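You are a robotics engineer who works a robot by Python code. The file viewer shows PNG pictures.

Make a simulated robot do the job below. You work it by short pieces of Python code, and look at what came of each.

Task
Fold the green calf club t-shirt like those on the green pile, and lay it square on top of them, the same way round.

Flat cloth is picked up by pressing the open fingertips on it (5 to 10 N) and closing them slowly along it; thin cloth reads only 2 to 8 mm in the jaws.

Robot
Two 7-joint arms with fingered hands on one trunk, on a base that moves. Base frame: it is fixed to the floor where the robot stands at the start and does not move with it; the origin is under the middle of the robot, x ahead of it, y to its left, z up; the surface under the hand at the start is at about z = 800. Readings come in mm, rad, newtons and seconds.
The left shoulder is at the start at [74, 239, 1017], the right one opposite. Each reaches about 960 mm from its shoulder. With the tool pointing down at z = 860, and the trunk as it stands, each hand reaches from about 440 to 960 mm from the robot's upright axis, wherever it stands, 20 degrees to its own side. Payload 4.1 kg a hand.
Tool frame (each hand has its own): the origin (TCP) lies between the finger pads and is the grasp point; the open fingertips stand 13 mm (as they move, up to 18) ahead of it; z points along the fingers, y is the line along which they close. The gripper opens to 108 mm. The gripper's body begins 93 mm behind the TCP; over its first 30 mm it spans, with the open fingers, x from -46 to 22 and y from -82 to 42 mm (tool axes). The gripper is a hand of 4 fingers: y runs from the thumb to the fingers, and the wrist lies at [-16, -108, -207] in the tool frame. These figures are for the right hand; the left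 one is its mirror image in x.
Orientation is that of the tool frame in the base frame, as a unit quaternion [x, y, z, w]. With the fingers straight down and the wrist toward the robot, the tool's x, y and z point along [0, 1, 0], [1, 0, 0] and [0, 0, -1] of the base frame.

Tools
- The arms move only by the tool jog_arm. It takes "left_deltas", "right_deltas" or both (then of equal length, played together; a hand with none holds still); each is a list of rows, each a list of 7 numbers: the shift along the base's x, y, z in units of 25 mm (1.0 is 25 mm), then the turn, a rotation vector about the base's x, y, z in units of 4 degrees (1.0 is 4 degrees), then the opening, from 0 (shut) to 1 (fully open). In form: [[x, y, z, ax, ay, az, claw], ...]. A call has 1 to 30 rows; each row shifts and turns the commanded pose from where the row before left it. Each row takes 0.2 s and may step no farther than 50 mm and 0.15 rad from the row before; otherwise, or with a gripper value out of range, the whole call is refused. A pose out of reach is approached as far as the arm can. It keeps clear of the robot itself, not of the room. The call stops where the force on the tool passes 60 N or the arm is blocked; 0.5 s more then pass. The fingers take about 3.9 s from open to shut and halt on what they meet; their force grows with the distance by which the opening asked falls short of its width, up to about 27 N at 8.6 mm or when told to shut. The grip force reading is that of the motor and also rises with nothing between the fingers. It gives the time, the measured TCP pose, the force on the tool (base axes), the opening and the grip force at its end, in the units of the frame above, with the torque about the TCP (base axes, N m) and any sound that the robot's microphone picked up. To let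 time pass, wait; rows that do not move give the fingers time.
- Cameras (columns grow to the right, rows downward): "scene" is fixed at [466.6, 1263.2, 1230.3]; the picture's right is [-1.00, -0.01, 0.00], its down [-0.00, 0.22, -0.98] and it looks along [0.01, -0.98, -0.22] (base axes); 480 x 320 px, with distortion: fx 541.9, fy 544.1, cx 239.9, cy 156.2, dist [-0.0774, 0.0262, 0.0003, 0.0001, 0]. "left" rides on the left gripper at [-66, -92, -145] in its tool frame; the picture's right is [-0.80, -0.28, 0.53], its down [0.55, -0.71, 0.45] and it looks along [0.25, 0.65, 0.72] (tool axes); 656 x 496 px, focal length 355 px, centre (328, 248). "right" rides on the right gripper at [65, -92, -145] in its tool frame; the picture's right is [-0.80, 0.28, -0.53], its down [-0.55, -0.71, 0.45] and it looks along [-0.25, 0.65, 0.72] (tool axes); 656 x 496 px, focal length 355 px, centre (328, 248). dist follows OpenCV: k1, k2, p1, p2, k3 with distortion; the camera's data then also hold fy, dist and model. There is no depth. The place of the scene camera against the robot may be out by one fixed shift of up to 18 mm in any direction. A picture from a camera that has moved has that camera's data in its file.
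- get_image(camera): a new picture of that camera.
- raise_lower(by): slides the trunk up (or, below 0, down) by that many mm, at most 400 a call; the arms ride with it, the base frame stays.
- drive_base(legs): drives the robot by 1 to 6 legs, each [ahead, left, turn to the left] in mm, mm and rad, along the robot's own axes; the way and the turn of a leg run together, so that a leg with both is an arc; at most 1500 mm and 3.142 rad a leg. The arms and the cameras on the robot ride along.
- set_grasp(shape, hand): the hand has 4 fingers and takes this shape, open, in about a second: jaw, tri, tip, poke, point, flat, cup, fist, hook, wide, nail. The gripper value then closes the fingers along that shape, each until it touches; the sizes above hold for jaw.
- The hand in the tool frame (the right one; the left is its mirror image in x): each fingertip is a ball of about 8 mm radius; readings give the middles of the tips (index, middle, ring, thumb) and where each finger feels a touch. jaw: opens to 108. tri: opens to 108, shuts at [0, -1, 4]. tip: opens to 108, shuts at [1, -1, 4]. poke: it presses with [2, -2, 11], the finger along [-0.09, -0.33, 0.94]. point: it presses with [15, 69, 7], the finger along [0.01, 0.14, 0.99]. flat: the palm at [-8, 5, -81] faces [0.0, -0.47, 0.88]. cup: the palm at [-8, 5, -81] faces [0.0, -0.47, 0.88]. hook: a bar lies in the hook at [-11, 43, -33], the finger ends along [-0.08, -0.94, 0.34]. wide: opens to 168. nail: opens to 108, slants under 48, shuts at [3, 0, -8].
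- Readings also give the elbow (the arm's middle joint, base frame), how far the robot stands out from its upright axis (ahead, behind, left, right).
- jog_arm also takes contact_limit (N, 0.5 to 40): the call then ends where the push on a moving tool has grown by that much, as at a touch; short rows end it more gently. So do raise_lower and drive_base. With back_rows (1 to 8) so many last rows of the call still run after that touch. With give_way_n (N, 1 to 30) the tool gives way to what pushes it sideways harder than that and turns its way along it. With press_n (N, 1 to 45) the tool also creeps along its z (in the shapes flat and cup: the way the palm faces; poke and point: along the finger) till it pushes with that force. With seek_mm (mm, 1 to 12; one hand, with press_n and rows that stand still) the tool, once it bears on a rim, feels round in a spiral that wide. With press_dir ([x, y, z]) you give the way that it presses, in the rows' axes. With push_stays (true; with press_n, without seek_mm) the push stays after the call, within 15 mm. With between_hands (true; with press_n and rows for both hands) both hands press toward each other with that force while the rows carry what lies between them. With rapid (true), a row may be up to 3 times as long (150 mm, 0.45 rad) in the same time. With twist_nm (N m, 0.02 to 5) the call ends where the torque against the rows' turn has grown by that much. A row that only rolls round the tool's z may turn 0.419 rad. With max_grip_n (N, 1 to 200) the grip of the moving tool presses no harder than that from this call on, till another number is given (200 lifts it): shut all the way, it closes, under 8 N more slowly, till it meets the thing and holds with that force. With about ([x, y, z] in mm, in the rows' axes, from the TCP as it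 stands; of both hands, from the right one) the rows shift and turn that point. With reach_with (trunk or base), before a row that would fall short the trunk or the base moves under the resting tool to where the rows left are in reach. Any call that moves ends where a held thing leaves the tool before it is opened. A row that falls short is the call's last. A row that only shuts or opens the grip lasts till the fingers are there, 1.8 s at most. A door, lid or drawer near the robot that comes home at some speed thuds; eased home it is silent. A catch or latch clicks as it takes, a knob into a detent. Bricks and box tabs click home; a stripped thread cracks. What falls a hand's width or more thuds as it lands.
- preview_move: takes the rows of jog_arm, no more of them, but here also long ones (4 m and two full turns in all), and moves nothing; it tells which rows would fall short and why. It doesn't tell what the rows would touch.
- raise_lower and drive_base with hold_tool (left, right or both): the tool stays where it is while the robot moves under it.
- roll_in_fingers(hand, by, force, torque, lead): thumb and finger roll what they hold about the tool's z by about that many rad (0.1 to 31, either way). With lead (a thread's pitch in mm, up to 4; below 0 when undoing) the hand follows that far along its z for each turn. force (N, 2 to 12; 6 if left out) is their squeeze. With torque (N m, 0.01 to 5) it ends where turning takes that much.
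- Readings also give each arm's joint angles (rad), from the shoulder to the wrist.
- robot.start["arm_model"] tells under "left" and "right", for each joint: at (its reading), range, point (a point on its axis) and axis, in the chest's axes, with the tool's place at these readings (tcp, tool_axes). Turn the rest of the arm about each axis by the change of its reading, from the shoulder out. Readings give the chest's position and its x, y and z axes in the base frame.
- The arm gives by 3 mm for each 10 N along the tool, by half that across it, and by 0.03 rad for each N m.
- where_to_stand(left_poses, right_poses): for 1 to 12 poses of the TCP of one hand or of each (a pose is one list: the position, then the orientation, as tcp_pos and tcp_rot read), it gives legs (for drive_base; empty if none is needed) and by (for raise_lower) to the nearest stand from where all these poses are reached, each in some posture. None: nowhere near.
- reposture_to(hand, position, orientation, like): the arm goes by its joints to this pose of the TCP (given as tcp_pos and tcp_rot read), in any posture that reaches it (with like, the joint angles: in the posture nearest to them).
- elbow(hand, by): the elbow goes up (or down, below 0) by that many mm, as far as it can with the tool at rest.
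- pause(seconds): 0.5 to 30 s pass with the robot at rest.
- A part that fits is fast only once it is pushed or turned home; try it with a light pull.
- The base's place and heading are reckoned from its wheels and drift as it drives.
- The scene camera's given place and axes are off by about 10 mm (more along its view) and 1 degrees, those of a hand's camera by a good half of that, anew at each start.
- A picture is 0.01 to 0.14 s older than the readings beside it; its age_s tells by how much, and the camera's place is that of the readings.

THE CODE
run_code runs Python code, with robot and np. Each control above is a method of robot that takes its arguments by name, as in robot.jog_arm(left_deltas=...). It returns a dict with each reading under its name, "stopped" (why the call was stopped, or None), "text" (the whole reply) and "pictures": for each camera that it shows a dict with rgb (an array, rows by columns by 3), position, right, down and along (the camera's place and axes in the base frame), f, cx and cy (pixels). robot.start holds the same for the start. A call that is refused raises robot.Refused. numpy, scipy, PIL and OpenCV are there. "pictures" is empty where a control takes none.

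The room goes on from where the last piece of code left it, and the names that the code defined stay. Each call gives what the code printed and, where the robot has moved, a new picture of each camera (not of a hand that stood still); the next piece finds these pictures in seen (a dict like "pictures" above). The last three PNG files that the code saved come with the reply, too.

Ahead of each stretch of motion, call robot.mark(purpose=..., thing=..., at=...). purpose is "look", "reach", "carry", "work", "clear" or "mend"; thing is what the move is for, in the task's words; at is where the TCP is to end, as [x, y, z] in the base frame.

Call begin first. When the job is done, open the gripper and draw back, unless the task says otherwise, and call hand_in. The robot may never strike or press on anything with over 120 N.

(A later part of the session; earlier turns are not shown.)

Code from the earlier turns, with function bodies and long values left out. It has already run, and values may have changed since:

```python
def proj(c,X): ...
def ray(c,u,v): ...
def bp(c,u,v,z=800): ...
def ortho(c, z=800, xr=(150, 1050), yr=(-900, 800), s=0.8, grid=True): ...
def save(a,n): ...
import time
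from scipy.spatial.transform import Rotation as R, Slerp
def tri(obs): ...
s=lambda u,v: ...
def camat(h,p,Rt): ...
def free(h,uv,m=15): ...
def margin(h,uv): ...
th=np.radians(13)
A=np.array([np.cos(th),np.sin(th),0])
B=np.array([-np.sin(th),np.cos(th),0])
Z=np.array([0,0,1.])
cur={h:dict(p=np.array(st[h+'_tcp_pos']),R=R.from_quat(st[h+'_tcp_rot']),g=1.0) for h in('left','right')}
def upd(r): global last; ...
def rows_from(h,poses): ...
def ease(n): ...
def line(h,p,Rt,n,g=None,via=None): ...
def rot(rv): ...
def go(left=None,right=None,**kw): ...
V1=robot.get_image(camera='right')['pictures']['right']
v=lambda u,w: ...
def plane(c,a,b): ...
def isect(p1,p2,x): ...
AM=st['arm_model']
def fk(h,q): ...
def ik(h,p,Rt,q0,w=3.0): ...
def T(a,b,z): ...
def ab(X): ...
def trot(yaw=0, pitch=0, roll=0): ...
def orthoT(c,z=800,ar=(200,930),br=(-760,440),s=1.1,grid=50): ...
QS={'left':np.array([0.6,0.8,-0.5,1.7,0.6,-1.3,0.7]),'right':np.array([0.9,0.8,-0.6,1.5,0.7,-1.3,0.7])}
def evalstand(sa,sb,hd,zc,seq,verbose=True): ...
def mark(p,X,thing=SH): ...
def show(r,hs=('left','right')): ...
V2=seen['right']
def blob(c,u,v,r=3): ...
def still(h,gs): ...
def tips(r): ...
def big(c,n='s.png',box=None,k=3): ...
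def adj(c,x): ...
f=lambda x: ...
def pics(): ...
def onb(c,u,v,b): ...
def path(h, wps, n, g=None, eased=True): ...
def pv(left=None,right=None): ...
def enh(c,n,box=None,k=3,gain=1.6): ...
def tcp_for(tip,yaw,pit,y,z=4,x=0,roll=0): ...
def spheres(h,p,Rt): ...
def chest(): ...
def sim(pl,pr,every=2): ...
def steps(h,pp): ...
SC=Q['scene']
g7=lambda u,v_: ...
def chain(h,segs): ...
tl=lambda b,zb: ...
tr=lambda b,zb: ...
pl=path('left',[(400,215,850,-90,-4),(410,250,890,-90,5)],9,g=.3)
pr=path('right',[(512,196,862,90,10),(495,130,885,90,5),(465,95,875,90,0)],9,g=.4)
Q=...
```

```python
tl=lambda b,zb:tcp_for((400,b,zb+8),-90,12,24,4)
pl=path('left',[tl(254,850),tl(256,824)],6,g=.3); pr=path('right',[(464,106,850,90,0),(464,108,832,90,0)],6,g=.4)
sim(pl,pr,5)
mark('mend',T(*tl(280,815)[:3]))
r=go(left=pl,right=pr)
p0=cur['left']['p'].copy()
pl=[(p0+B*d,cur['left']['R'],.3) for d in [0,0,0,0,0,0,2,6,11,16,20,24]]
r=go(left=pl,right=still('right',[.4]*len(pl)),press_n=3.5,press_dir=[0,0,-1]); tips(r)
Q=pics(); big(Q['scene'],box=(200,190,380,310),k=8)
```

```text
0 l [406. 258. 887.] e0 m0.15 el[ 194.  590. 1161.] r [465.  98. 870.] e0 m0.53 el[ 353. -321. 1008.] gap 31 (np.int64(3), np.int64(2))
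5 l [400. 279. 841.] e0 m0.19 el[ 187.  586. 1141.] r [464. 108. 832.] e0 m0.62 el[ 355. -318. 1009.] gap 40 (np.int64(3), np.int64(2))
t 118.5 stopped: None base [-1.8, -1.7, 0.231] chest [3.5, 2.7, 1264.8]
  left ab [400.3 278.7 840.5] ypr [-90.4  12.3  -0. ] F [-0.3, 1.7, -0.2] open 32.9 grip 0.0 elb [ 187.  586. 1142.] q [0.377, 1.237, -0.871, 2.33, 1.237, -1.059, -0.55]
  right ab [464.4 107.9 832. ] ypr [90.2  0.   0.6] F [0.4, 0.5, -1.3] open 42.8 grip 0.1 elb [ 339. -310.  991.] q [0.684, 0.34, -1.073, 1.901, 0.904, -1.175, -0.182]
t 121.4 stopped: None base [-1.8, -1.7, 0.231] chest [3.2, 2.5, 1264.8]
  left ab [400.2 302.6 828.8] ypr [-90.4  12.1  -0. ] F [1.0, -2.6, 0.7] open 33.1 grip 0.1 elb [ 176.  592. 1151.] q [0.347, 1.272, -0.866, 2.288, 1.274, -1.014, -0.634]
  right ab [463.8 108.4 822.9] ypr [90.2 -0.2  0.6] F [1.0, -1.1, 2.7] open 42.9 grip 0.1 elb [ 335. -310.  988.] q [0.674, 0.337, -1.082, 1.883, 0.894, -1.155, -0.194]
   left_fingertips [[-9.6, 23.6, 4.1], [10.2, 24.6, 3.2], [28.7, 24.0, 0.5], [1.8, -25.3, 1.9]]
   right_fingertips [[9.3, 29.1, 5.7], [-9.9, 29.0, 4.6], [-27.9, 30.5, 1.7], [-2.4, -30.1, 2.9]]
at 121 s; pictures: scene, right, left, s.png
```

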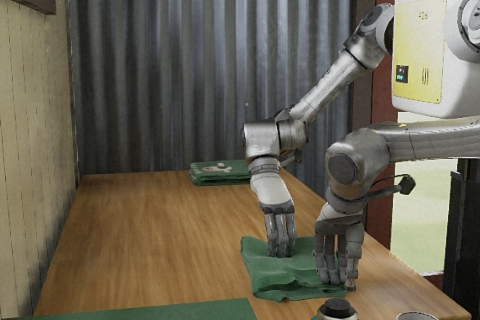

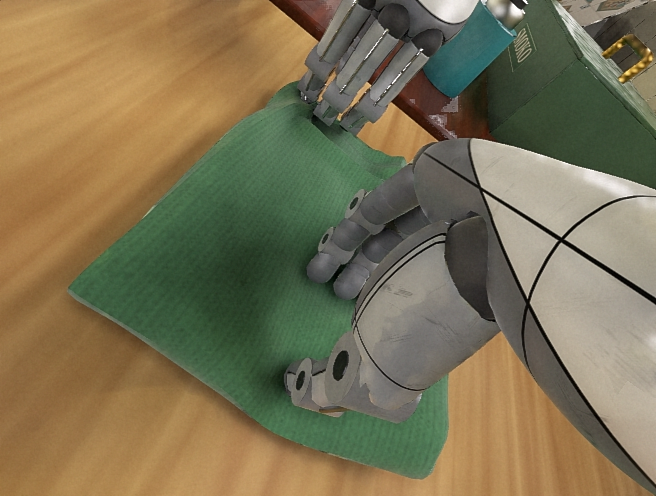

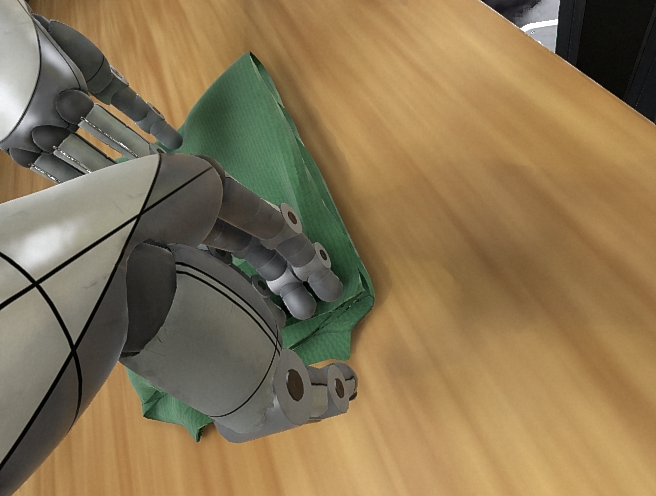

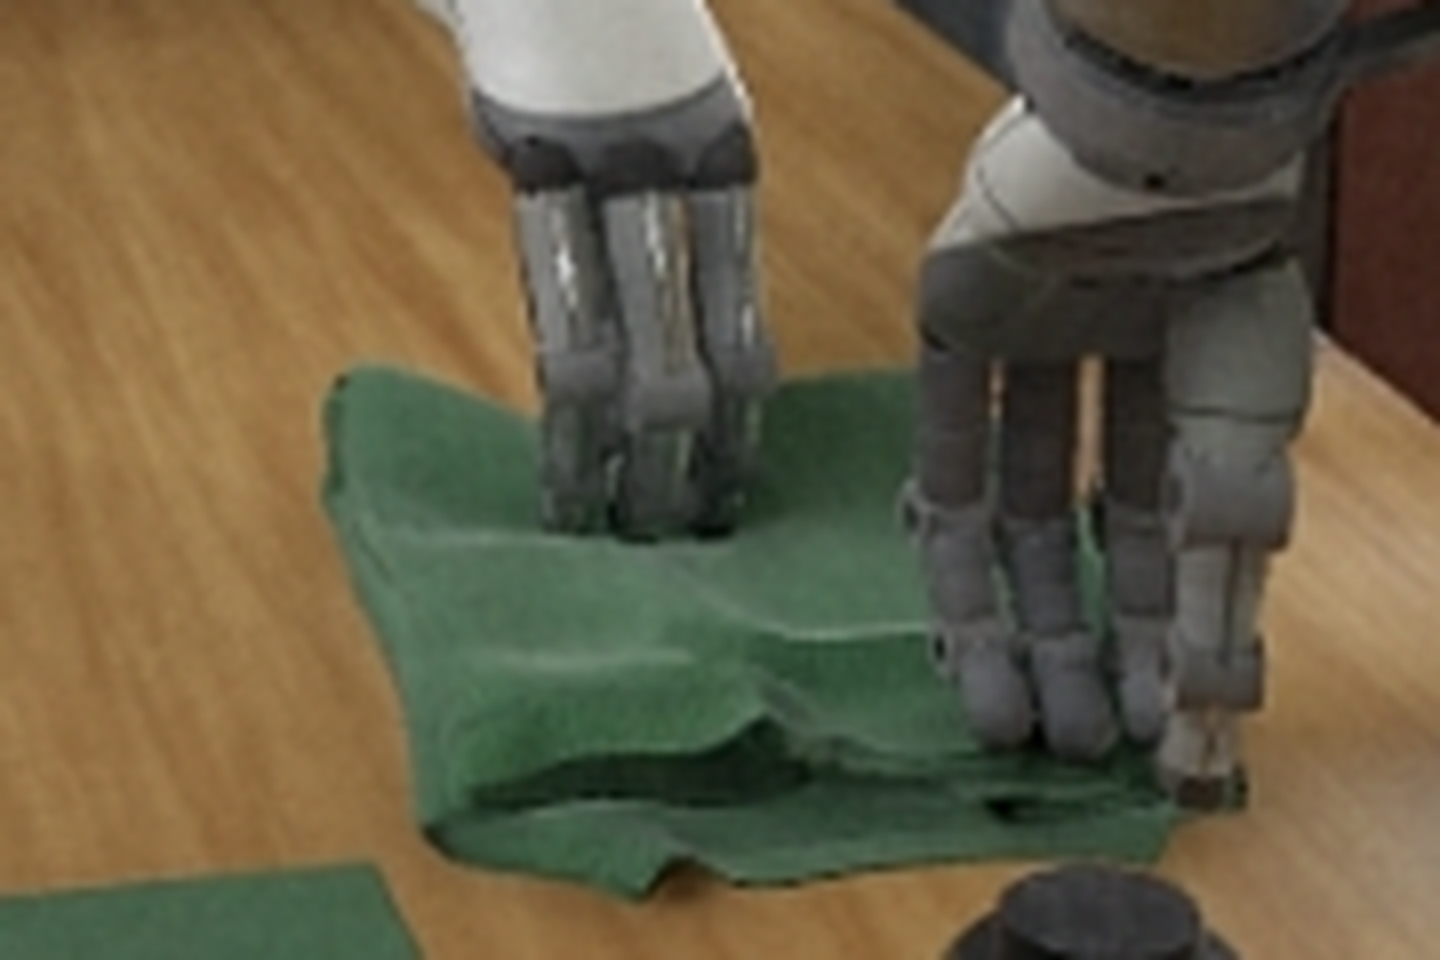

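```python
X,e=tri([(Q['left'],251,52),(Q['right'],69,291)]); print('near fold corner',ab(X).round(),e)
enh(Q['left'],'l.png',box=(150,20,400,380),k=3,gain=1.3)
# pile from V1,V2 and the later left views
for z in (832,):
    print([tuple(ab(bp(V1,u/2,w/2,z))[:2].round()) for u,w in[(415,405),(440,395),(650,515),(662,530),(555,820),(484,846),(310,828),(240,775),(228,768),(235,735)]])
save(np.hstack([orthoT(V1,z=832,ar=(290,590),br=(-730,-450),s=2.4),orthoT(V2,z=832,ar=(290,590),br=(-730,-450),s=2.4)]),'o.png')
```

```text
near fold corner [366.  63. 818.] [np.float64(3.0), np.float64(3.0)]
[(np.float64(545.0), np.float64(-482.0)), (np.float64(557.0), np.float64(-491.0)), (np.float64(558.0), np.float64(-659.0)), (np.float64(553.0), np.float64(-674.0)), (np.float64(346.0), np.float64(-691.0)), (np.float64(322.0), np.float64(-647.0)), (np.float64(317.0), np.float64(-537.0)), (np.float64(337.0), np.float64(-491.0)), (np.float64(339.0), np.float64(-484.0)), (np.float64(355.0), np.float64(-479.0))]
at 121 s; pictures: l.png, o.png
```

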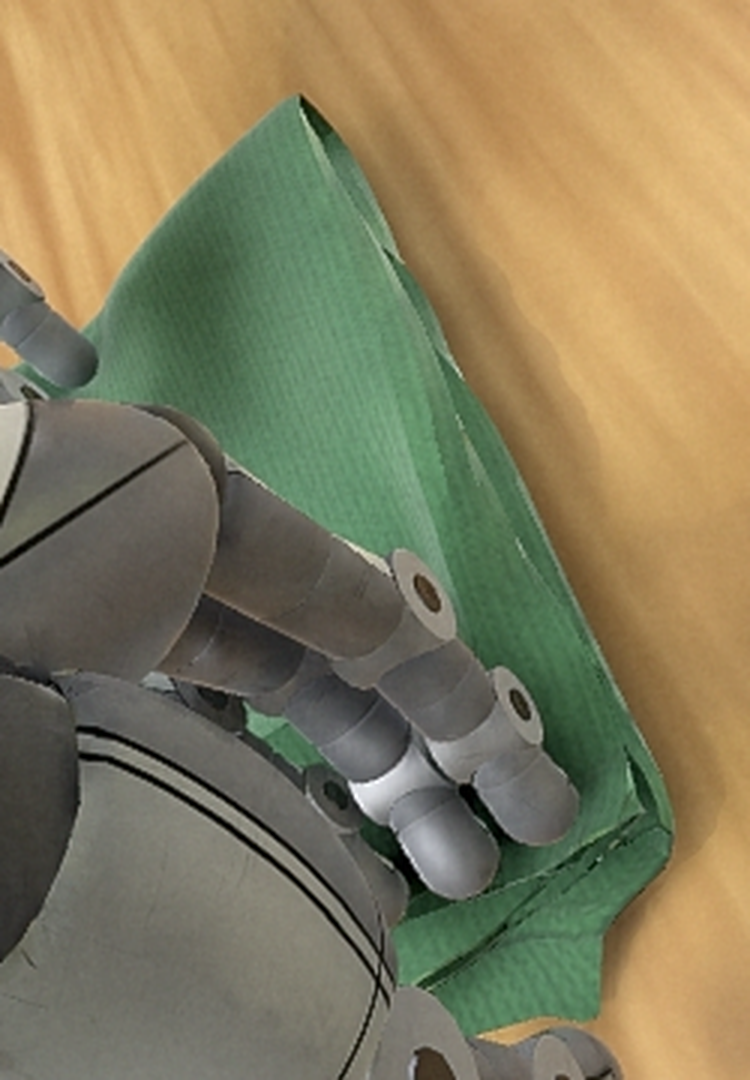

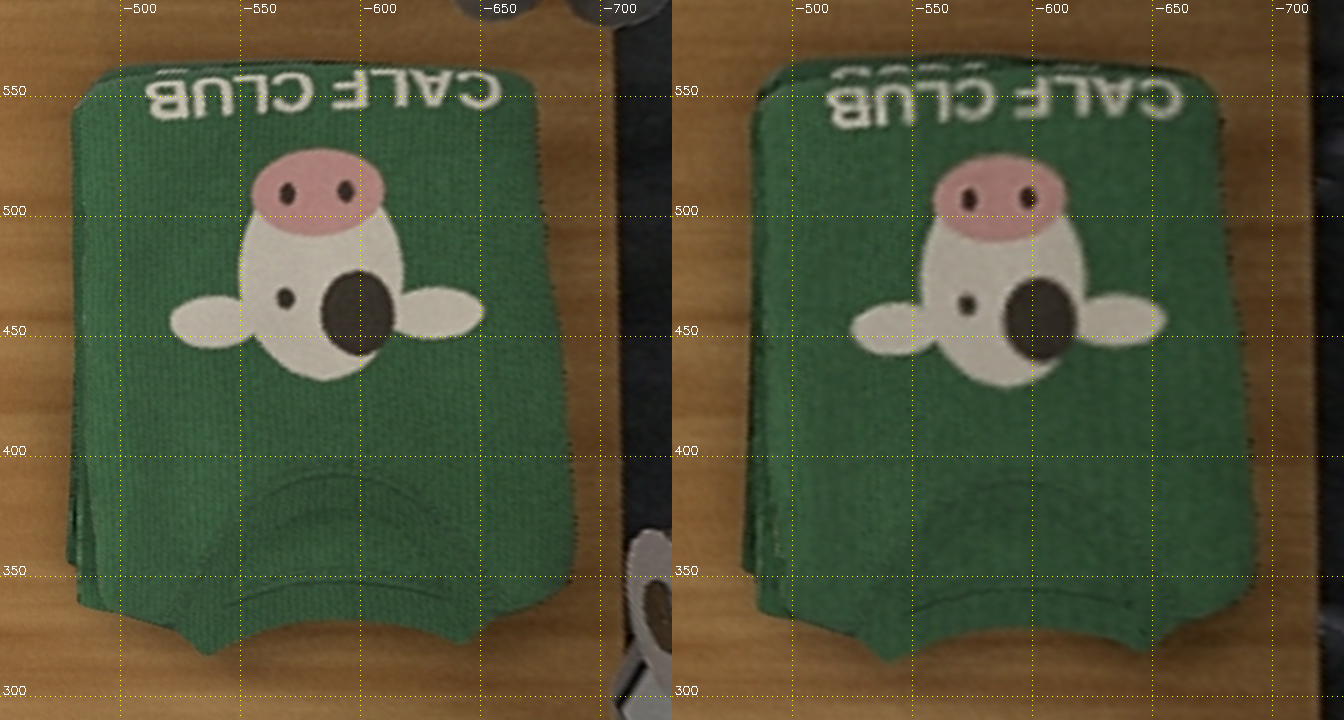

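```python
def srot(pitch,skew,yaw=0): # skew about the closing axis; >0 leans the wrist to +b
    return trot(yaw,pitch)*R.from_euler('y',-skew,degrees=True)
print('wrist offset',ab(srot(0,35).apply([16,-108,-207])).round(),ab(srot(-50,35).apply([16,-108,-207])).round())
def sim2(stand,poses,q=None):
    sa,sb,hd,zc=stand; Rc=R.from_rotvec(Z*(th+np.radians(hd))); c=T(sa+4,sb,zc)
    q=q or {h:QS[h].copy() for h in cur}
    for n,PL,PR in poses:
        out=[];S_={}
        for h,(p,Rt) in(('left',PL),('right',PR)):
            q[h],e,m=ik(h,Rc.inv().apply(p-c),Rc.inv()*Rt,q[h]); el=Rc.apply(fk(h,q[h])[2][3])+c
            X,rr=spheres(h,p,Rt); w=X[9]; X=np.vstack([X]+[w+(el-w)*t for t in(.25,.5,.75,1)]); rr=np.r_[rr,45,45,50,60]; S_[h]=(X,rr)
            out.append('%s e%.0f m%.2f q%s el%s wr%s'%(h[0],e,m,q[h].round(1),ab(el).round(),ab(w).round()))
        d=np.linalg.norm(S_['left'][0][:,None]-S_['right'][0][None],axis=2)-S_['left'][1][:,None]-S_['right'][1][None]
        print(n,'gap %.0f'%d.min(),[int(i) for i in np.unravel_index(d.argmin(),d.shape)]); print('    ',out[0]); print('    ',out[1])
    return q
def pair(a,bc,z,pit,sk=35,sep=(63,-48)): return (T(a,bc+sep[0],z),srot(pit,sk)),(T(a,bc+sep[1],z),srot(pit,0))
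W=(T(240,330,900),trot(-20))
q=sim2((-170,0,0,1265),[('press',W,(T(458,191,825),trot(90))),('slid',W,(T(294,-60,825),trot(0))),('pre',*pair(140,-60,805,-50)),('grip',*pair(192,-60,805,-50)),('mid',*pair(290,-60,930,-30)),('hang',*pair(380,-60,1080,-5))])
for stand in [(-60,-150,-15,1300),(-20,-130,-15,1300)]:
    print('---',stand); sim2(stand,[('hang',*pair(305,-587,1075,-5)),('mid',*pair(430,-587,960,12)),('end',*pair(535,-587,860,28)),('off',*pair(590,-587,900,28))])
```

```text
wrist offset [-108.  132.  160.] [-192.  132.   20.]
press gap 152 [2, 4]
     l e0 m0.02 q[-0.2  1.1 -0.3  2.5  0.5 -1.1  0.6] el[-137.  574. 1084.] wr[ 144.  382. 1107.]
     r e0 m0.40 q[ 1.  -0.  -0.9  1.   1.2 -1.1 -0.6] el[ 230. -157. 1065.] wr[ 474.   83. 1032.]
slid gap 257 [8, 8]
     l e0 m0.02 q[-0.2  1.1 -0.3  2.5  0.5 -1.1  0.6] el[-135.  578. 1091.] wr[ 144.  382. 1107.]
     r e0 m0.35 q[-0.  -0.1 -0.7  2.1 -0.4 -1.5  0.5] el[ -87. -202.  883.] wr[ 186.  -76. 1032.]
pre gap 21 [8, 8]
     l e0 m0.48 q[-0.7  0.2 -0.8  2.   0.3  0.3 -0.1] el[-331.  277.  957.] wr[-52. 135. 825.]
     r e0 m0.63 q[-0.1  0.6 -1.4  1.9 -1.6 -1.4  1.9] el[-147. -440.  940.] wr[ -88. -124.  855.]
grip gap 21 [8, 8]
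     l e0 m0.54 q[-0.6  0.2 -0.7  2.   0.3  0.2 -0.1] el[-295.  266.  933.] wr[ -0. 135. 825.]
     r e0 m0.68 q[-0.1  0.6 -1.3  1.8 -1.5 -1.3  1.9] el[-122. -435.  934.] wr[ -36. -124.  855.]
mid gap 21 [8, 8]
     l e0 m0.20 q[-0.3 -0.1 -0.6  2.3 -0.  -0.8  0.3] el[-198.  179.  898.] wr[ 116.  135. 1015.]
     r e0 m0.18 q[ 0.2  0.6 -1.2  2.3 -0.7 -1.5  1.3] el[  -0. -424.  942.] wr[  93. -124. 1055.]
hang gap 21 [8, 8]
     l e0 m0.19 q[ 0.5 -0.1 -0.3  2.3  0.2 -1.8  0.8] el[ 94. 177. 936.] wr[ 258.  135. 1230.]
     r e0 m0.00 q[ 0.8  0.6 -0.8  2.4  0.5 -2.   1.3] el[ 209. -400. 1082.] wr[ 254. -124. 1277.]
--- (-60, -150, -15, 1300)
hang gap 21 [8, 8]
     l e0 m0.12 q[ 0.6 -0.3 -1.1  1.8 -0.3 -1.8  1.7] el[ 224. -139. 1008.] wr[ 183. -392. 1225.]
     r e0 m0.02 q[-0.   1.1  0.1  2.5  0.9 -1.4  0.5] el[-117. -733. 1120.] wr[ 179. -651. 1272.]
mid gap 21 [8, 8]
     l e0 m0.27 q[ 0.7 -0.1 -0.9  1.6  0.  -1.4  1.7] el[ 270.  -94. 1006.] wr[ 358. -392. 1139.]
     r e0 m0.51 q[ 0.4  0.9 -0.4  2.   0.8 -1.5  0.4] el[  44. -706. 1086.] wr[ 367. -651. 1185.]
end gap 21 [8, 8]
     l e0 m0.30 q[ 0.8 -0.1 -0.8  1.   0.5 -1.1  1.6] el[ 321. -112. 1056.] wr[ 515. -392. 1052.]
     r e0 m0.57 q[ 0.8  0.6 -0.6  1.2  0.9 -1.4  0.2] el[ 195. -629. 1103.] wr[ 537. -651. 1093.]
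off gap 21 [8, 8]
     l e0 m0.32 q[ 1.  -0.1 -0.8  0.9  0.7 -1.1  1.5] el[ 356. -125. 1105.] wr[ 570. -392. 1092.]
     r e0 m0.59 q[ 1.   0.5 -0.7  0.9  0.9 -1.4  0.1] el[ 253. -598. 1150.] wr[ 592. -651. 1133.]
--- (-20, -130, -15, 1300)
hang gap 21 [8, 8]
     l e0 m0.05 q[ 0.6 -0.4 -1.2  1.8 -0.4 -1.8  1.8] el[ 247. -139. 1014.] wr[ 183. -392. 1225.]
     r e0 m0.04 q[ 0.6  2.  -1.3  2.5  0.4 -0.4  1.4] el[-104. -724. 1446.] wr[ 179. -651. 1272.]
mid gap 21 [8, 8]
     l e0 m0.23 q[ 0.6 -0.2 -1.   1.6 -0.  -1.5  1.8] el[ 296.  -88. 1005.] wr[ 358. -392. 1139.]
     r e0 m0.43 q[ 1.   1.4 -1.4  2.1  1.  -0.8  0.8] el[  67. -761. 1310.] wr[ 367. -651. 1185.]
end gap 21 [8, 8]
     l e0 m0.27 q[ 0.8 -0.1 -0.8  1.1  0.4 -1.1  1.7] el[ 347.  -96. 1046.] wr[ 515. -392. 1052.]
     r e0 m0.98 q[ 1.1  0.9 -1.4  1.4  1.4 -1.   0.5] el[ 220. -687. 1223.] wr[ 537. -651. 1093.]
off gap 21 [8, 8]
     l e0 m0.31 q[ 1.  -0.1 -0.8  1.   0.6 -1.1  1.6] el[ 384. -105. 1090.] wr[ 570. -392. 1092.]
     r e0 m0.90 q[ 1.2  0.8 -1.4  1.2  1.4 -1.1  0.3] el[ 263. -656. 1234.] wr[ 592. -651. 1133.]
at 121 s; pictures: none, as the robot has not moved
```

```python
def fastfk(h,q):
    m=AMn[h]; Rm=np.eye(3); t=np.zeros(3); pts=np.zeros((7,3)); axs=np.zeros((7,3))
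    for i in range(7):
        p=m['p'][i]; K=m['K'][i]; a_=q[i]-m['at'][i]; pts[i]=Rm@p+t; axs[i]=Rm@m['ax'][i]
        Ri=np.eye(3)+np.sin(a_)*K+(1-np.cos(a_))*K@K; t=t+Rm@(p-Ri@p); Rm=Rm@Ri
    return Rm@m['tcp']+t,Rm@m['Rt'],pts,axs
AMn={}
for h in AM:
    m=AM[h]; ax=np.array(m['axis']); ax/=np.linalg.norm(ax,axis=1)[:,None]; rg=np.array(m['range'])
    AMn[h]=dict(p=np.array(m['point']),ax=ax,K=[np.array([[0,-a[2],a[1]],[a[2],0,-a[0]],[-a[1],a[0],0]]) for a in ax],at=np.array(m['at']),tcp=np.array(m['tcp']),Rt=np.array(m['tool_axes']).T,lo=rg[:,0],hi=rg[:,1])
def fik(h,p,Rt,q,it=25):
    m=AMn[h]; q=q.copy(); Rt=Rt.as_matrix(); mid=(m['lo']+m['hi'])/2; hw=(m['hi']-m['lo'])/2
    for k in range(it):
        pp,RR,pts,axs=fastfk(h,q); E=Rt@RR.T; w=np.array([E[2,1]-E[1,2],E[0,2]-E[2,0],E[1,0]-E[0,1]])/2
        e=np.r_[(p-pp)/300,w]; J=np.vstack([np.cross(axs,pp-pts).T/300,axs.T])
        Ji=J.T@np.linalg.inv(J@J.T+1e-3*np.eye(6)); dq=Ji@e
        if k<it-5: dq+=(np.eye(7)-Ji@J)@(-0.25*((q-mid)/hw)**5/hw)
        q=np.clip(q+dq*min(1,0.4/max(abs(dq).max(),1e-9)),m['lo'],m['hi'])
    pp,RR,pts,_=fastfk(h,q)
    return q,np.linalg.norm(p-pp),np.min(np.minimum(q-m['lo'],m['hi']-q)),pts[3]
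res=[]; rng=np.random.default_rng(1); t0=time.time()
while time.time()-t0<45:
    sa,sb,hd,zc=rng.uniform(-170,10),rng.uniform(-180,0),rng.uniform(-45,0),rng.choice([1265,1265,1330])
    p1,p3,sk=rng.uniform(-20,15),rng.uniform(10,30),rng.choice([35,45])
    Rc=R.from_rotvec(Z*(th+np.radians(hd))); c=T(sa+4,sb,zc); mm=9; eb=0; ee=0
    q={'left':np.array([.6,0,-.8,1.7,0,-1.5,1.4]),'right':np.array([.6,.7,-.6,2,.6,-1.5,.7])}
    for PL,PR in (pair(305,-587,1070,p1,sk),pair(430,-587,955,(p1+p3)/2,sk),pair(560,-587,865,p3,sk)):
        for h,(p,Rt) in(('left',PL),('right',PR)):
            q[h],e,m,el=fik(h,Rc.inv().apply(p-c),Rc.inv()*Rt,q[h]); mm=min(mm,m); ee=max(ee,e)
            if h=='right': eb=min(eb,B@(Rc.apply(el)+c))
        if ee>3: break
    if ee<3: res.append((min(mm,.3)*400+min(eb+600,0),round(mm,2),round(eb),[round(x) for x in(sa,sb,hd,zc,p1,p3,sk)]))
res.sort(key=lambda r:-r[0]); print(len(res))
for r in res[:20]: print(r[1:])
```

```text
736
(np.float64(0.25), -637, [4, -93, -41, 1330, -18, 13, 45])
(np.float64(0.19), -619, [-3, -38, -40, 1265, -12, 15, 45])
(np.float64(0.22), -636, [-25, -12, -32, 1265, 14, 13, 45])
(np.float64(0.17), -619, [-36, -4, -27, 1330, 8, 13, 45])
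(np.float64(0.23), -645, [-42, -23, -33, 1265, 12, 11, 45])
(np.float64(0.19), -633, [8, -67, -45, 1265, -14, 16, 45])
(np.float64(0.25), -659, [-13, -68, -39, 1330, 4, 12, 45])
(np.float64(0.18), -631, [-41, -51, -32, 1330, -12, 10, 35])
(np.float64(0.11), -605, [-44, -22, -27, 1330, -19, 11, 35])
(np.float64(0.2), -641, [-15, -19, -33, 1265, 12, 19, 45])
(np.float64(0.24), -660, [-47, -92, -30, 1330, -18, 20, 45])
(np.float64(0.28), -677, [-78, -89, -32, 1265, -16, 14, 45])
(np.float64(0.23), -661, [-48, -67, -35, 1265, -9, 14, 45])
(np.float64(0.18), -640, [-25, -31, -32, 1265, -2, 16, 45])
(np.float64(0.21), -651, [-9, -80, -32, 1330, -12, 19, 45])
(np.float64(0.18), -642, [-46, -13, -23, 1265, 10, 12, 45])
(np.float64(0.15), -632, [-13, -9, -28, 1265, 9, 14, 35])
(np.float64(0.16), -634, [-41, -51, -29, 1330, -13, 16, 35])
(np.float64(0.23), -663, [-12, -101, -44, 1265, -16, 10, 45])
(np.float64(0.16), -636, [-1, -33, -34, 1330, 7, 13, 35])
at 121 s; pictures: none, as the robot has not moved
```

```python
for bc,pit,sk,sa in [(-60,-40,40,-170),(10,-40,40,-170),(10,-40,40,-140)]:
    print('-----',bc,pit,sk,sa)
    W=(T(sa+450,300,880),trot(-10))
    q=sim2((sa,0,0,1265),[('slid',W,(T(294,bc,825),trot(0))),('pre',*pair(150,bc,830,pit,sk)),('grip',*pair(192,bc,808,pit,sk)),('mid',*pair(290,bc,930,-30,sk)),('hang',*pair(400,bc,1070,-15,sk))])
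for stand in [(-20,-40,-33,1265),(-30,-60,-35,1300)]:
    print('---',stand); sim2(stand,[('hang',*pair(305,-587,1075,-8,42)),('mid',*pair(430,-587,960,4,42)),('end',*pair(535,-587,865,15,42)),('off',*pair(570,-587,900,10,42))],{'left':np.array([.6,0,-.8,1.7,0,-1.5,1.4]),'right':np.array([.6,.7,-.6,2,.6,-1.5,.7])})
```

```text
----- -60 -40 40 -170
slid gap 198 [8, 8]
     l e0 m0.10 q[-0.1  0.9 -0.5  2.4  0.3 -1.3  0.8] el[ -88.  540. 1029.] wr[ 176.  335. 1087.]
     r e0 m0.35 q[ 0.3  0.4 -1.1  2.1 -0.1 -1.7  1.2] el[  43. -364.  929.] wr[ 186.  -76. 1032.]
pre gap 34 [8, 8]
     l e0 m0.39 q[-0.7  0.2 -0.7  2.1  0.1  0.   0.2] el[-333.  270.  957.] wr[-28. 148. 874.]
     r e0 m0.45 q[ 0.   0.7 -1.6  2.1 -1.3 -1.5  1.7] el[ -85. -454.  946.] wr[ -66. -124.  919.]
grip gap 34 [8, 8]
     l e0 m0.49 q[-0.6  0.2 -0.7  2.   0.1  0.   0.2] el[-293.  268.  932.] wr[ 14. 148. 852.]
     r e0 m0.53 q[ 0.1  0.7 -1.5  2.  -1.2 -1.4  1.8] el[ -74. -449.  943.] wr[ -24. -124.  897.]
mid gap 34 [8, 8]
     l e0 m0.22 q[-0.3  0.1 -0.6  2.3 -0.  -0.7  0.5] el[-183.  239.  890.] wr[ 122.  148. 1004.]
     r e0 m0.18 q[ 0.3  0.6 -1.3  2.3 -0.7 -1.6  1.3] el[  23. -436.  957.] wr[  93. -124. 1055.]
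hang gap 34 [8, 8]
     l e0 m0.21 q[ 0.4  0.1 -0.4  2.3  0.2 -1.4  0.9] el[ 69. 240. 918.] wr[ 257.  148. 1185.]
     r e0 m0.10 q[ 0.7  0.5 -0.8  2.4  0.1 -1.9  1.1] el[ 181. -387. 1036.] wr[ 242. -124. 1242.]
----- 10 -40 40 -170
slid gap 131 [8, 8]
     l e0 m0.10 q[-0.1  0.9 -0.5  2.4  0.3 -1.3  0.8] el[ -88.  540. 1029.] wr[ 176.  335. 1087.]
     r e0 m0.29 q[ 0.4  0.3 -1.2  2.  -0.1 -1.7  1.3] el[  72. -305.  925.] wr[ 186.   -6. 1032.]
pre gap 34 [8, 8]
     l e0 m0.34 q[-0.7  0.4 -0.7  2.2  0.1  0.1  0.3] el[-331.  336.  970.] wr[-28. 218. 874.]
     r e0 m0.35 q[ 0.1  0.5 -1.7  2.  -1.2 -1.7  1.7] el[ -49. -386.  913.] wr[-66. -54. 919.]
grip gap 34 [8, 8]
     l e0 m0.44 q[-0.6  0.3 -0.6  2.1  0.2  0.1  0.3] el[-291.  334.  944.] wr[ 14. 218. 852.]
     r e0 m0.48 q[ 0.1  0.5 -1.5  1.9 -1.2 -1.5  1.7] el[ -47. -385.  913.] wr[-24. -54. 897.]
mid gap 34 [8, 8]
     l e0 m0.16 q[-0.3  0.3 -0.5  2.4  0.1 -0.6  0.6] el[-181.  329.  901.] wr[ 122.  218. 1004.]
     r e0 m0.29 q[ 0.3  0.4 -1.3  2.2 -0.7 -1.6  1.3] el[  35. -355.  923.] wr[  93.  -54. 1055.]
hang gap 34 [8, 8]
     l e0 m0.14 q[ 0.3  0.4 -0.4  2.4  0.4 -1.3  1. ] el[ 67. 357. 939.] wr[ 257.  218. 1185.]
     r e0 m0.02 q[ 0.7  0.2 -0.8  2.2 -0.1 -2.   1. ] el[ 180. -276.  995.] wr[ 242.  -54. 1242.]
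----- 10 -40 40 -140
slid gap 129 [8, 8]
     l e0 m0.10 q[-0.1  0.9 -0.5  2.4  0.3 -1.3  0.8] el[ -58.  540. 1029.] wr[ 206.  335. 1087.]
     r e0 m0.25 q[ 0.4  0.3 -1.2  2.1 -0.2 -1.8  1.3] el[  81. -304.  916.] wr[ 186.   -6. 1032.]
pre gap 34 [8, 8]
     l e0 m0.33 q[-0.7  0.4 -0.7  2.2  0.1  0.1  0.3] el[-323.  340.  989.] wr[-28. 218. 874.]
     r e0 m0.32 q[ 0.1  0.5 -1.7  2.  -1.3 -1.7  1.7] el[ -38. -385.  910.] wr[-66. -54. 919.]
grip gap 34 [8, 8]
     l e0 m0.42 q[-0.6  0.4 -0.7  2.1  0.2  0.1  0.3] el[-285.  336.  959.] wr[ 14. 218. 852.]
     r e0 m0.46 q[ 0.1  0.5 -1.6  1.9 -1.3 -1.6  1.7] el[ -37. -386.  911.] wr[-24. -54. 897.]
mid gap 34 [8, 8]
     l e0 m0.11 q[-0.4  0.3 -0.6  2.4  0.1 -0.6  0.6] el[-184.  328.  909.] wr[ 122.  218. 1004.]
     r e0 m0.25 q[ 0.2  0.4 -1.3  2.3 -0.8 -1.7  1.2] el[  39. -351.  913.] wr[  93.  -54. 1055.]
hang gap 34 [8, 8]
     l e0 m0.05 q[ 0.3  0.4 -0.4  2.5  0.4 -1.4  1. ] el[ 79. 359. 931.] wr[ 257.  218. 1185.]
     r e0 m0.00 q[ 0.6  0.  -0.7  2.3 -0.3 -2.   0.7] el[ 159. -206.  953.] wr[ 242.  -54. 1242.]
--- (-20, -40, -33, 1265)
hang gap 39 [8, 8]
     l e0 m0.12 q[ 0.7 -0.3 -1.   1.7 -0.5 -1.8  1.9] el[ 270. -131.  989.] wr[ 178. -374. 1202.]
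     r e0 m0.34 q[ 0.4  1.  -0.1  2.2  1.1 -1.3  0.2] el[-129. -623. 1096.] wr[ 169. -651. 1265.]
mid gap 39 [8, 8]
     l e0 m0.32 q[ 0.6 -0.1 -0.9  1.6 -0.2 -1.4  1.9] el[322. -70. 965.] wr[ 332. -374. 1110.]
     r e0 m0.67 q[ 0.7  0.7 -0.5  1.7  0.9 -1.3  0.1] el[  12. -602. 1075.] wr[ 337. -651. 1174.]
end gap 39 [8, 8]
     l e0 m0.42 q[ 0.7  0.  -0.7  1.3  0.  -1.1  1.9] el[363. -56. 979.] wr[ 468. -374. 1031.]
     r e0 m0.79 q[ 1.   0.4 -0.7  1.   1.  -1.2 -0.1] el[ 161. -537. 1105.] wr[ 484. -651. 1093.]
off gap 39 [8, 8]
     l e0 m0.46 q[ 0.7  0.1 -0.7  1.3  0.  -1.1  1.9] el[388. -57. 996.] wr[ 488. -374. 1060.]
     r e0 m0.82 q[ 1.1  0.4 -0.7  0.9  1.  -1.2 -0.1] el[ 177. -534. 1124.] wr[ 500. -651. 1123.]
--- (-30, -60, -35, 1300)
hang gap 39 [8, 8]
     l e0 m0.19 q[ 0.6 -0.2 -1.   1.8 -0.6 -1.7  1.9] el[ 258. -123.  995.] wr[ 178. -374. 1202.]
     r e0 m0.34 q[ 0.4  1.  -0.3  2.2  1.  -1.3  0.2] el[-141. -635. 1118.] wr[ 169. -651. 1265.]
mid gap 39 [8, 8]
     l e0 m0.38 q[ 0.5 -0.  -0.8  1.6 -0.3 -1.4  1.9] el[307. -65. 979.] wr[ 332. -374. 1110.]
     r e0 m0.74 q[ 0.7  0.7 -0.6  1.7  0.9 -1.3  0.2] el[   5. -609. 1098.] wr[ 337. -651. 1174.]
end gap 39 [8, 8]
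     l e0 m0.47 q[ 0.6  0.1 -0.7  1.3  0.  -1.   1.9] el[352. -58. 997.] wr[ 468. -374. 1031.]
     r e0 m0.72 q[ 1.   0.3 -0.8  0.8  1.  -1.1 -0.1] el[ 166. -530. 1139.] wr[ 484. -651. 1093.]
off gap 39 [8, 8]
     l e0 m0.51 q[ 0.7  0.1 -0.7  1.3  0.  -1.1  1.9] el[ 375.  -59. 1012.] wr[ 488. -374. 1060.]
     r e0 m0.70 q[ 1.1  0.3 -0.8  0.7  1.  -1.1 -0.1] el[ 182. -526. 1159.] wr[ 500. -651. 1123.]
at 121 s; pictures: none, as the robot has not moved
```

```python
bc=-345
print('from the present stand')
W=(T(430,260,900),trot(-45))
q=sim2((0,0,0,1265),[('press',W,(T(458,191,825),trot(90))),('mid',W,(T(430,-100,825),trot(30))),('mid2',W,(T(380,-290,825),trot(0))),('slid',W,(T(294,bc,825),trot(0)))])
for stand in [(-60,-60,-33,1265),(-75,-80,-33,1265)]:
    print('---',stand)
    W2=(T(330,-50,900),srot(-20,20))
    q=sim2(stand,[('slid',W2,(T(294,bc,825),trot(0))),('pre',*pair(165,bc,830,-40,42)),('grip',*pair(192,bc,808,-40,42)),('mid',*pair(270,bc,930,-30,42)),('hang0',*pair(330,bc,1070,-12,42)),('hang',*pair(305,-587,1075,-8,42)),('mid',*pair(430,-587,960,4,42)),('end',*pair(535,-587,865,15,42)),('off',*pair(570,-587,900,10,42))],{'left':np.array([.3,.3,-.8,2.0,0,-1.2,1.2]),'right':np.array([.3,.7,-.8,2,.3,-1.5,.5])})
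```

```text
from the present stand
press gap -11 [0, 4]
     l e0 m0.06 q[ 0.1  1.2 -0.6  2.5  0.8 -1.   0.3] el[ 119.  586. 1110.] wr[ 365.  348. 1107.]
     r e0 m0.60 q[ 0.8  0.2 -1.2  1.7  0.9 -1.  -0. ] el[ 375. -245. 1019.] wr[ 474.   83. 1032.]
mid gap 262 [2, 4]
     l e0 m0.06 q[ 0.1  1.2 -0.6  2.5  0.8 -1.   0.3] el[ 120.  587. 1113.] wr[ 365.  348. 1107.]
     r e0 m0.22 q[ 0.1  0.5 -0.8  2.3  0.1 -1.4  0.5] el[ 131. -408.  925.] wr[ 344. -168. 1032.]
mid2 gap 434 [2, 8]
     l e0 m0.06 q[ 0.1  1.2 -0.6  2.5  0.8 -0.9  0.3] el[ 121.  588. 1115.] wr[ 365.  348. 1107.]
     r e0 m0.09 q[-0.3  0.7 -0.5  2.4  0.  -1.3  0.7] el[ -21. -459.  962.] wr[ 272. -306. 1032.]
slid gap 519 [2, 8]
     l e0 m0.06 q[ 0.1  1.2 -0.6  2.5  0.8 -0.9  0.3] el[ 122.  589. 1117.] wr[ 365.  348. 1107.]
     r e0 m0.01 q[-0.7  0.8 -0.3  2.5 -0.  -1.   0.7] el[-127. -489. 1043.] wr[ 186. -361. 1032.]
--- (-60, -60, -33, 1265)
slid gap 168 [8, 8]
     l e0 m0.03 q[-0.6  0.5 -0.8  2.5 -1.  -1.2  1.5] el[ 46. 339. 971.] wr[ 164.   36. 1041.]
     r e0 m0.31 q[ 0.2  0.5 -0.9  2.2  0.1 -1.4  0.6] el[-113. -480.  927.] wr[ 186. -361. 1032.]
pre gap 39 [8, 8]
     l e0 m0.60 q[-0.2  0.2 -1.3  1.7 -1.7 -1.3  2.3] el[ 81. 187. 894.] wr[ -10. -132.  870.]
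     r e0 m0.30 q[-0.5  0.6 -0.6  2.2 -0.1 -0.1  0.3] el[-379. -350.  973.] wr[ -51. -409.  919.]
grip gap 39 [8, 8]
     l e0 m0.63 q[-0.2  0.2 -1.3  1.6 -1.7 -1.2  2.3] el[101. 187. 892.] wr[  17. -132.  848.]
     r e0 m0.39 q[-0.5  0.5 -0.6  2.1 -0.1 -0.1  0.3] el[-351. -350.  953.] wr[ -24. -409.  897.]
mid gap 39 [8, 8]
     l e0 m0.41 q[-0.1  0.2 -1.2  2.1 -1.3 -1.2  1.9] el[132. 181. 889.] wr[ 105. -132. 1000.]
     r e0 m0.08 q[-0.1  0.5 -0.7  2.4 -0.  -0.9  0.4] el[-238. -443.  926.] wr[  73. -409. 1055.]
hang0 gap 39 [8, 8]
     l e0 m0.02 q[ 0.2 -0.  -0.9  2.5 -0.7 -1.8  1.3] el[176.  24. 892.] wr[ 195. -132. 1188.]
     r e0 m0.00 q[ 0.6  0.5 -0.6  2.5  0.5 -1.7  0.7] el[  -2. -552. 1000.] wr[ 181. -409. 1250.]
hang gap 39 [8, 8]
     l e0 m0.08 q[ 0.6 -0.3 -0.9  1.8 -0.6 -1.7  1.7] el[ 202. -135.  968.] wr[ 178. -374. 1202.]
     r e0 m0.37 q[ 0.5  0.8 -0.1  2.1  1.  -1.5  0.2] el[-102. -623. 1057.] wr[ 169. -651. 1265.]
mid gap 39 [8, 8]
     l e0 m0.28 q[ 0.6 -0.1 -0.7  1.6 -0.3 -1.4  1.7] el[263. -84. 953.] wr[ 332. -374. 1110.]
     r e0 m0.61 q[ 0.7  0.6 -0.5  1.6  0.9 -1.4  0.1] el[  18. -595. 1060.] wr[ 337. -651. 1174.]
end gap 39 [8, 8]
     l e0 m0.39 q[ 0.7 -0.  -0.6  1.3  0.  -1.1  1.7] el[317. -75. 975.] wr[ 468. -374. 1031.]
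     r e0 m0.66 q[ 1.1  0.3 -0.7  0.7  0.9 -1.2 -0.2] el[ 170. -517. 1125.] wr[ 484. -651. 1093.]
off gap 39 [8, 8]
     l e0 m0.45 q[ 0.7  0.  -0.6  1.3  0.1 -1.1  1.7] el[344. -75. 992.] wr[ 488. -374. 1060.]
     r e0 m0.57 q[ 1.2  0.3 -0.7  0.6  1.  -1.1 -0.2] el[ 189. -508. 1152.] wr[ 500. -651. 1123.]
--- (-75, -80, -33, 1265)
slid gap 168 [8, 8]
     l e0 m0.02 q[-0.6  0.5 -0.7  2.5 -0.9 -1.1  1.5] el[ 15. 328. 982.] wr[ 164.   36. 1041.]
     r e0 m0.35 q[ 0.3  0.4 -1.   2.2  0.1 -1.4  0.6] el[-108. -488.  922.] wr[ 186. -361. 1032.]
pre gap 39 [8, 8]
     l e0 m0.65 q[-0.3  0.3 -1.2  1.7 -1.7 -1.2  2.3] el[ 64. 191. 900.] wr[ -10. -132.  870.]
     r e0 m0.31 q[-0.5  0.5 -0.6  2.2 -0.2 -0.1  0.3] el[-381. -356.  961.] wr[ -51. -409.  919.]
grip gap 39 [8, 8]
     l e0 m0.65 q[-0.2  0.3 -1.2  1.7 -1.7 -1.2  2.4] el[ 86. 189. 897.] wr[  17. -132.  848.]
     r e0 m0.40 q[-0.5  0.5 -0.6  2.1 -0.2 -0.1  0.3] el[-354. -356.  942.] wr[ -24. -409.  897.]
mid gap 39 [8, 8]
     l e0 m0.37 q[-0.2  0.3 -1.1  2.1 -1.2 -1.2  1.9] el[122. 183. 895.] wr[ 105. -132. 1000.]
     r e0 m0.10 q[-0.1  0.5 -0.7  2.4 -0.1 -0.9  0.4] el[-231. -444.  912.] wr[  73. -409. 1055.]
hang0 gap 39 [8, 8]
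     l e2 m0.00 q[-0.1 -0.4 -0.8  2.5 -0.7 -1.5  0.9] el[ 22. -43. 915.] wr[ 195. -132. 1188.]
     r e0 m0.03 q[ 0.6  0.4 -0.6  2.5  0.4 -1.8  0.7] el[   7. -551.  994.] wr[ 181. -409. 1250.]
hang gap 39 [8, 8]
     l e0 m0.00 q[ 0.4 -0.4 -0.8  1.8 -0.7 -1.6  1.5] el[ 139. -148.  958.] wr[ 178. -374. 1202.]
     r e0 m0.36 q[ 0.5  0.8 -0.2  2.2  1.  -1.5  0.2] el[ -96. -635. 1047.] wr[ 169. -651. 1265.]
mid gap 39 [8, 8]
     l e0 m0.22 q[ 0.5 -0.2 -0.6  1.6 -0.3 -1.4  1.6] el[ 219. -104.  944.] wr[ 332. -374. 1110.]
     r e0 m0.60 q[ 0.8  0.6 -0.5  1.6  0.8 -1.4  0.1] el[  18. -605. 1056.] wr[ 337. -651. 1174.]
end gap 39 [8, 8]
     l e0 m0.36 q[ 0.6 -0.  -0.4  1.3  0.  -1.1  1.6] el[288. -94. 967.] wr[ 468. -374. 1031.]
     r e0 m0.61 q[ 1.1  0.2 -0.7  0.6  0.9 -1.1 -0.1] el[ 169. -521. 1131.] wr[ 484. -651. 1093.]
off gap 39 [8, 8]
     l e0 m0.42 q[ 0.7  0.  -0.5  1.3  0.  -1.1  1.6] el[317. -92. 983.] wr[ 488. -374. 1060.]
     r e0 m0.50 q[ 1.2  0.2 -0.7  0.5  1.  -1.1 -0.2] el[ 189. -510. 1161.] wr[ 500. -651. 1123.]
at 121 s; pictures: none, as the robot has not moved
```

```python
def boxd(X,lo,hi): return np.linalg.norm(np.maximum(np.maximum(lo-X,X-hi),0),axis=-1)
def score(x,verbose=False):
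    sa,sb,hd,zc,bc,p0,p1,p3,sk,ah=x
    Rc=R.from_rotvec(Z*(th+np.radians(hd))); Ri=Rc.inv(); c=T(sa+4,sb,zc)
    q={'left':np.array([-.2,.3,-1.2,1.7,-1.5,-1.2,2.2]),'right':np.array([-.4,.5,-.6,2.1,-.1,-.3,.3])}
    P_=[('pre',pair(170,bc,830,p0,sk)),('grip',pair(192,bc,808,p0,sk)),('mid',pair((192+ah)/2+15,bc-20,935,(p0+p1)/2,sk)),('hang0',pair(ah,bc-60,1078,p1,sk)),('hang',pair(308,-587,1072,p1,sk)),('mid',pair(430,-587,955,(p1+p3)/2,sk)),('off',pair(565,-587,872,p3,sk))]
    mm=9;eb=0;ee=0;cb=999;ct=999;q6=9
    for n,(PL,PR) in P_:
        for h,(p,Rt) in(('left',PL),('right',PR)):
            q[h],e,m,el=fik(h,Ri.apply(p-c),Ri*Rt,q[h],it=16); mm=min(mm,m); ee=max(ee,e); q6=min(q6,-q[h][5])
            X,rr=spheres(h,Ri.apply(p-c),Ri*Rt); w=X[9]; X=np.vstack([X[8:10]]+[w+(el-w)*t for t in(.33,.66,1)]); rr=np.array([28,55,45,50,62])
            d=min((boxd(X,np.array([-130,-150,-255]),np.array([125,150,60]))-rr).min(),(boxd(X,np.array([-150,-90,-900]),np.array([-5,90,0]))-rr).min())
            Xw=Rc.apply(X)+c; Xt=np.stack([Xw@A,Xw@B,Xw[:,2]],1); dt=(boxd(Xt,np.array([219,-740,700]),np.array([915,420,800]))-rr).min()
            cb=min(cb,d); ct=min(ct,dt)
            if h=='right': eb=min(eb,Xt[-1,1])
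            if verbose: print(n,h,'e%.0f m%.2f body%.0f table%.0f'%(e,m,d,dt),q[h].round(1),Xt[-1].round())
    return min(mm,.3)*400+min(eb+620,0)-5*ee+min(cb-45,0)+min(ct-50,0)+100*min(q6-.25,0)+min(sa+110,0)*.3,(round(mm,2),round(eb),round(ee),round(cb),round(ct),round(q6,2))
lo=np.array([-170,-160,-50,1200,-345,-48,-25,0,36,330]); hi=np.array([0,0,-15,1400,-200,-35,15,25,48,440])
x=np.array([-70,-60,-35,1290,-330,-40,-10,12,42,420.]); best=score(x); t0=time.time(); rng=np.random.default_rng(2); n=0
while time.time()-t0<100:
    y=np.clip(x+(hi-lo)*rng.normal(size=10)*rng.choice([.04,.1,.2])*(rng.random(10)<.5),lo,hi); s_=score(y); n+=1
    if s_[0]>best[0]: x,best=y,s_
print(n,x.round(),best); score(x,True); XB=x
```

```text
3043 [-112.  -67.  -28. 1303. -288.  -35.  -25.    0.   48.  440.] (np.float64(114.75401278190006), (np.float64(0.3), -621, 0, 50, 109, np.float64(0.21)))
pre left e0 m0.45 body50 table143 [-0.2  0.4 -1.3  1.7 -1.7 -1.1  2.6] [ 77. 256. 947.]
pre right e0 m0.39 body93 table201 [-0.5  0.3 -0.6  2.1 -0.3 -0.2  0.3] [-369. -312.  978.]
grip left e0 m0.37 body70 table131 [-0.1  0.4 -1.3  1.6 -1.6 -1.1  2.6] [ 94. 251. 947.]
grip right e0 m0.49 body107 table172 [-0.5  0.3 -0.6  2.  -0.3 -0.2  0.3] [-345. -311.  965.]
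mid left e0 m0.50 body72 table109 [-0.   0.5 -1.   2.  -1.1 -0.9  2.1] [147. 249. 955.]
mid right e0 m0.34 body112 table190 [ 0.   0.3 -0.7  2.2 -0.2 -0.9  0.5] [-176. -421.  935.]
hang0 left e0 m0.30 body156 table115 [ 0.3  0.5 -0.8  2.2 -0.5 -1.2  1.7] [258. 167. 977.]
hang0 right e0 m0.40 body197 table238 [ 0.6  0.4 -0.6  2.1  0.2 -1.3  0.5] [   5. -504. 1009.]
hang left e0 m0.30 body106 table133 [ 0.6 -0.1 -1.1  1.6 -0.7 -1.3  1.9] [214. -65. 994.]
hang right e0 m0.37 body322 table341 [ 0.3  0.9 -0.2  2.1  0.8 -0.9  0.2] [-190. -621. 1077.]
mid left e0 m0.43 body131 table138 [ 0.6  0.  -1.   1.4 -0.5 -1.   2.1] [ 255.  -32. 1000.]
mid right e0 m0.87 body285 table249 [ 0.6  0.7 -0.5  1.6  0.8 -0.9  0.2] [ -53. -605. 1073.]
off left e0 m0.44 body175 table144 [ 0.8  0.  -0.9  0.8 -0.2 -0.6  2.1] [ 298.  -67. 1049.]
off right e0 m0.44 body271 table190 [ 1.1  0.3 -0.7  0.5  1.1 -0.8 -0.3] [ 163. -499. 1167.]
at 121 s; pictures: none, as the robot has not moved
```

```python
lo=np.array([-170,-160,-50,1200,-345,-46,-25,15,36,330]); hi=np.array([0,0,-15,1400,-200,-42,15,25,44,460])
def sc2(x):
    s_,i=score(x); return s_-100*min(i[5]-.25,0)+60*min(i[5]-.12,0),i
x=np.clip(XB,lo,hi); x[0]=-70; best=sc2(x); t0=time.time()
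while time.time()-t0<100:
    y=np.clip(x+(hi-lo)*rng.normal(size=10)*rng.choice([.04,.1,.2])*(rng.random(10)<.5),lo,hi); s_=sc2(y)
    if s_[0]>best[0]: x,best=y,s_
print(x.round(),best); score(x,True); XB=x
```

```text
[-124.  -91.  -18. 1287. -261.  -42.  -15.   15.   44.  460.] (np.float64(94.69939936732527), (np.float64(0.27), -620, 0, 46, 117, np.float64(-0.01)))
pre left e0 m0.51 body46 table170 [-0.1  0.5 -1.3  1.7 -1.7 -1.1  2.5] [ 35. 277. 941.]
pre right e0 m0.40 body56 table200 [-0.8  0.1 -0.5  2.1 -0.4 -0.   0.2] [-370. -268.  989.]
grip left e0 m0.44 body67 table148 [-0.1  0.5 -1.3  1.7 -1.7 -1.1  2.6] [ 54. 271. 940.]
grip right e0 m0.46 body48 table172 [-0.7  0.1 -0.5  2.  -0.4  0.   0.2] [-347. -267.  973.]
mid left e0 m0.42 body81 table117 [ 0.1  0.5 -1.   2.1 -0.9 -0.9  2. ] [115. 259. 946.]
mid right e0 m0.27 body78 table192 [-0.1  0.2 -0.6  2.2 -0.3 -1.   0.4] [-145. -397.  908.]
hang0 left e0 m0.29 body203 table141 [ 0.5  0.5 -0.8  2.2 -0.1 -1.3  1.7] [ 273.  179. 1003.]
hang0 right e0 m0.37 body183 table172 [ 0.6  0.2 -0.4  2.1  0.2 -1.6  0.5] [  93. -470.  997.]
hang left e0 m0.27 body144 table162 [ 0.8 -0.1 -1.2  1.7 -0.4 -1.5  1.9] [ 233.  -77. 1024.]
hang right e0 m0.27 body290 table333 [ 0.2  0.7  0.1  2.2  0.8 -1.4  0.2] [-110. -620. 1023.]
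mid left e0 m0.39 body165 table167 [ 0.8 -0.  -1.1  1.4 -0.1 -1.1  2. ] [ 267.  -42. 1029.]
mid right e0 m0.67 body282 table256 [ 0.5  0.7 -0.3  1.7  0.7 -1.3  0.2] [   2. -614. 1047.]
off left e0 m0.32 body211 table178 [ 1.1 -0.1 -1.1  0.6  0.6 -0.6  1.8] [ 295. -102. 1107.]
off right e0 m0.37 body286 table208 [ 1.1  0.4 -0.6  0.4  1.  -1.1 -0.2] [ 213. -502. 1172.]
at 121 s; pictures: none, as the robot has not moved
```

```python
ST=(-115,-85,-21,1265)
print(score(np.array([*ST,-260,-42,-15,15,44,460])))
W=(T(215,-425,900),trot(-21))
q=sim2(ST,[('press',(T(458,190,825),trot(0)),W),('a',(T(450,0,825),trot(-45)),W),('b',(T(400,-200,825),trot(-88)),W),('slid',(T(294,-260,825),trot(-90)),W)],{'left':np.array([.6,.8,-.8,1.7,0,-1.2,1.2]),'right':np.array([0,.7,-.8,2.3,0,-1.5,.8])})
pl=path('left',[(402,302,856,-88,10),(440,240,880,-45,5),(458,192,872,0,0)],18,g=.85)
pr=path('right',[(464,104,850,88,0),(465,-30,885,50,0),(445,-200,890,0,0)],18,g=.8)
sim(pl,pr,3); print(steps('left',pl),steps('right',pr)); pv(pl,pr)
```

```text
(np.float64(50.72135138045797), (np.float64(0.22), -627, 0, 36, 90, np.float64(0.05)))
press gap 453 [8, 8]
     l e0 m0.34 q[-0.2  1.3 -0.6  2.2  0.2 -1.   1.4] el[ 144.  456. 1131.] wr[ 350.  206. 1032.]
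     r e0 m0.01 q[ 0.1  0.6 -0.7  2.5  0.  -1.7  0.9] el[-152. -539.  941.] wr[ 108. -401. 1107.]
a gap 348 [8, 8]
     l e0 m0.34 q[ 0.3  1.1 -0.9  2.2  0.4 -0.8  0.8] el[ 243.  390. 1097.] wr[ 385.   88. 1032.]
     r e0 m0.01 q[ 0.1  0.6 -0.7  2.5  0.  -1.7  0.9] el[-152. -536.  939.] wr[ 108. -401. 1107.]
b gap 204 [4, 2]
     l e0 m0.48 q[ 0.7  0.8 -1.2  2.   0.8 -0.8  0.2] el[ 352.  243. 1077.] wr[ 412.  -92. 1032.]
     r e0 m0.01 q[ 0.1  0.6 -0.7  2.5  0.  -1.7  0.9] el[-153. -534.  938.] wr[ 108. -401. 1107.]
slid gap 104 [2, 0]
     l e0 m0.38 q[ 0.6  0.6 -1.3  2.1  0.6 -1.   0.4] el[ 327.  189. 1019.] wr[ 310. -152. 1032.]
     r e0 m0.01 q[ 0.1  0.6 -0.7  2.5  0.  -1.7  0.9] el[-153. -531.  936.] wr[ 108. -401. 1107.]
0 l [400. 303. 837.] e0 m0.22 el[ 176.  594. 1156.] r [464. 107. 838.] e0 m0.61 el[ 342. -312.  995.] gap 64 (np.int64(3), np.int64(2))
3 l [404. 300. 861.] e0 m0.19 el[ 170.  599. 1171.] r [464.  84. 865.] e0 m0.48 el[ 341. -337. 1002.] gap 87 (np.int64(3), np.int64(2))
6 l [419. 279. 873.] e0 m0.15 el[ 164.  595. 1151.] r [465.  15. 881.] e0 m0.31 el[ 302. -391.  993.] gap 141 (np.int64(2), np.int64(2))
9 l [438. 245. 880.] e0 m0.11 el[ 158.  572. 1093.] r [464. -58. 886.] e0 m0.18 el[ 254. -433.  985.] gap 191 (np.int64(2), np.int64(2))
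12 l [449. 220. 879.] e0 m0.09 el[ 153.  536. 1034.] r [ 458. -123.  889.] e0 m0.11 el[ 210. -459.  981.] gap 245 (np.int64(8), np.int64(8))
15 l [455. 201. 875.] e0 m0.10 el[156. 489. 985.] r [ 449. -176.  890.] e0 m0.06 el[ 174. -474.  978.] gap 218 (np.int64(8), np.int64(8))
17 l [458. 192. 872.] e0 m0.13 el[158. 461. 963.] r [ 445. -200.  890.] e0 m0.05 el[ 158. -477.  976.] gap 207 (np.int64(8), np.int64(8))
(np.float64(13.5), np.float64(0.133)) (np.float64(26.8), np.float64(0.127))
every row is in reach
left fingertips at the last pose, as now bent (base frame): [[429.0, 287.0, 868.0], [424.0, 306.0, 868.0], [420.0, 323.0, 872.0], [378.0, 287.0, 869.0]]
right fingertips at the last pose, as now bent (base frame): [[506.0, -80.0, 884.0], [510.0, -99.0, 885.0], [515.0, -116.0, 888.0], [451.0, -104.0, 886.0]]
at 121 s; pictures: scene
```

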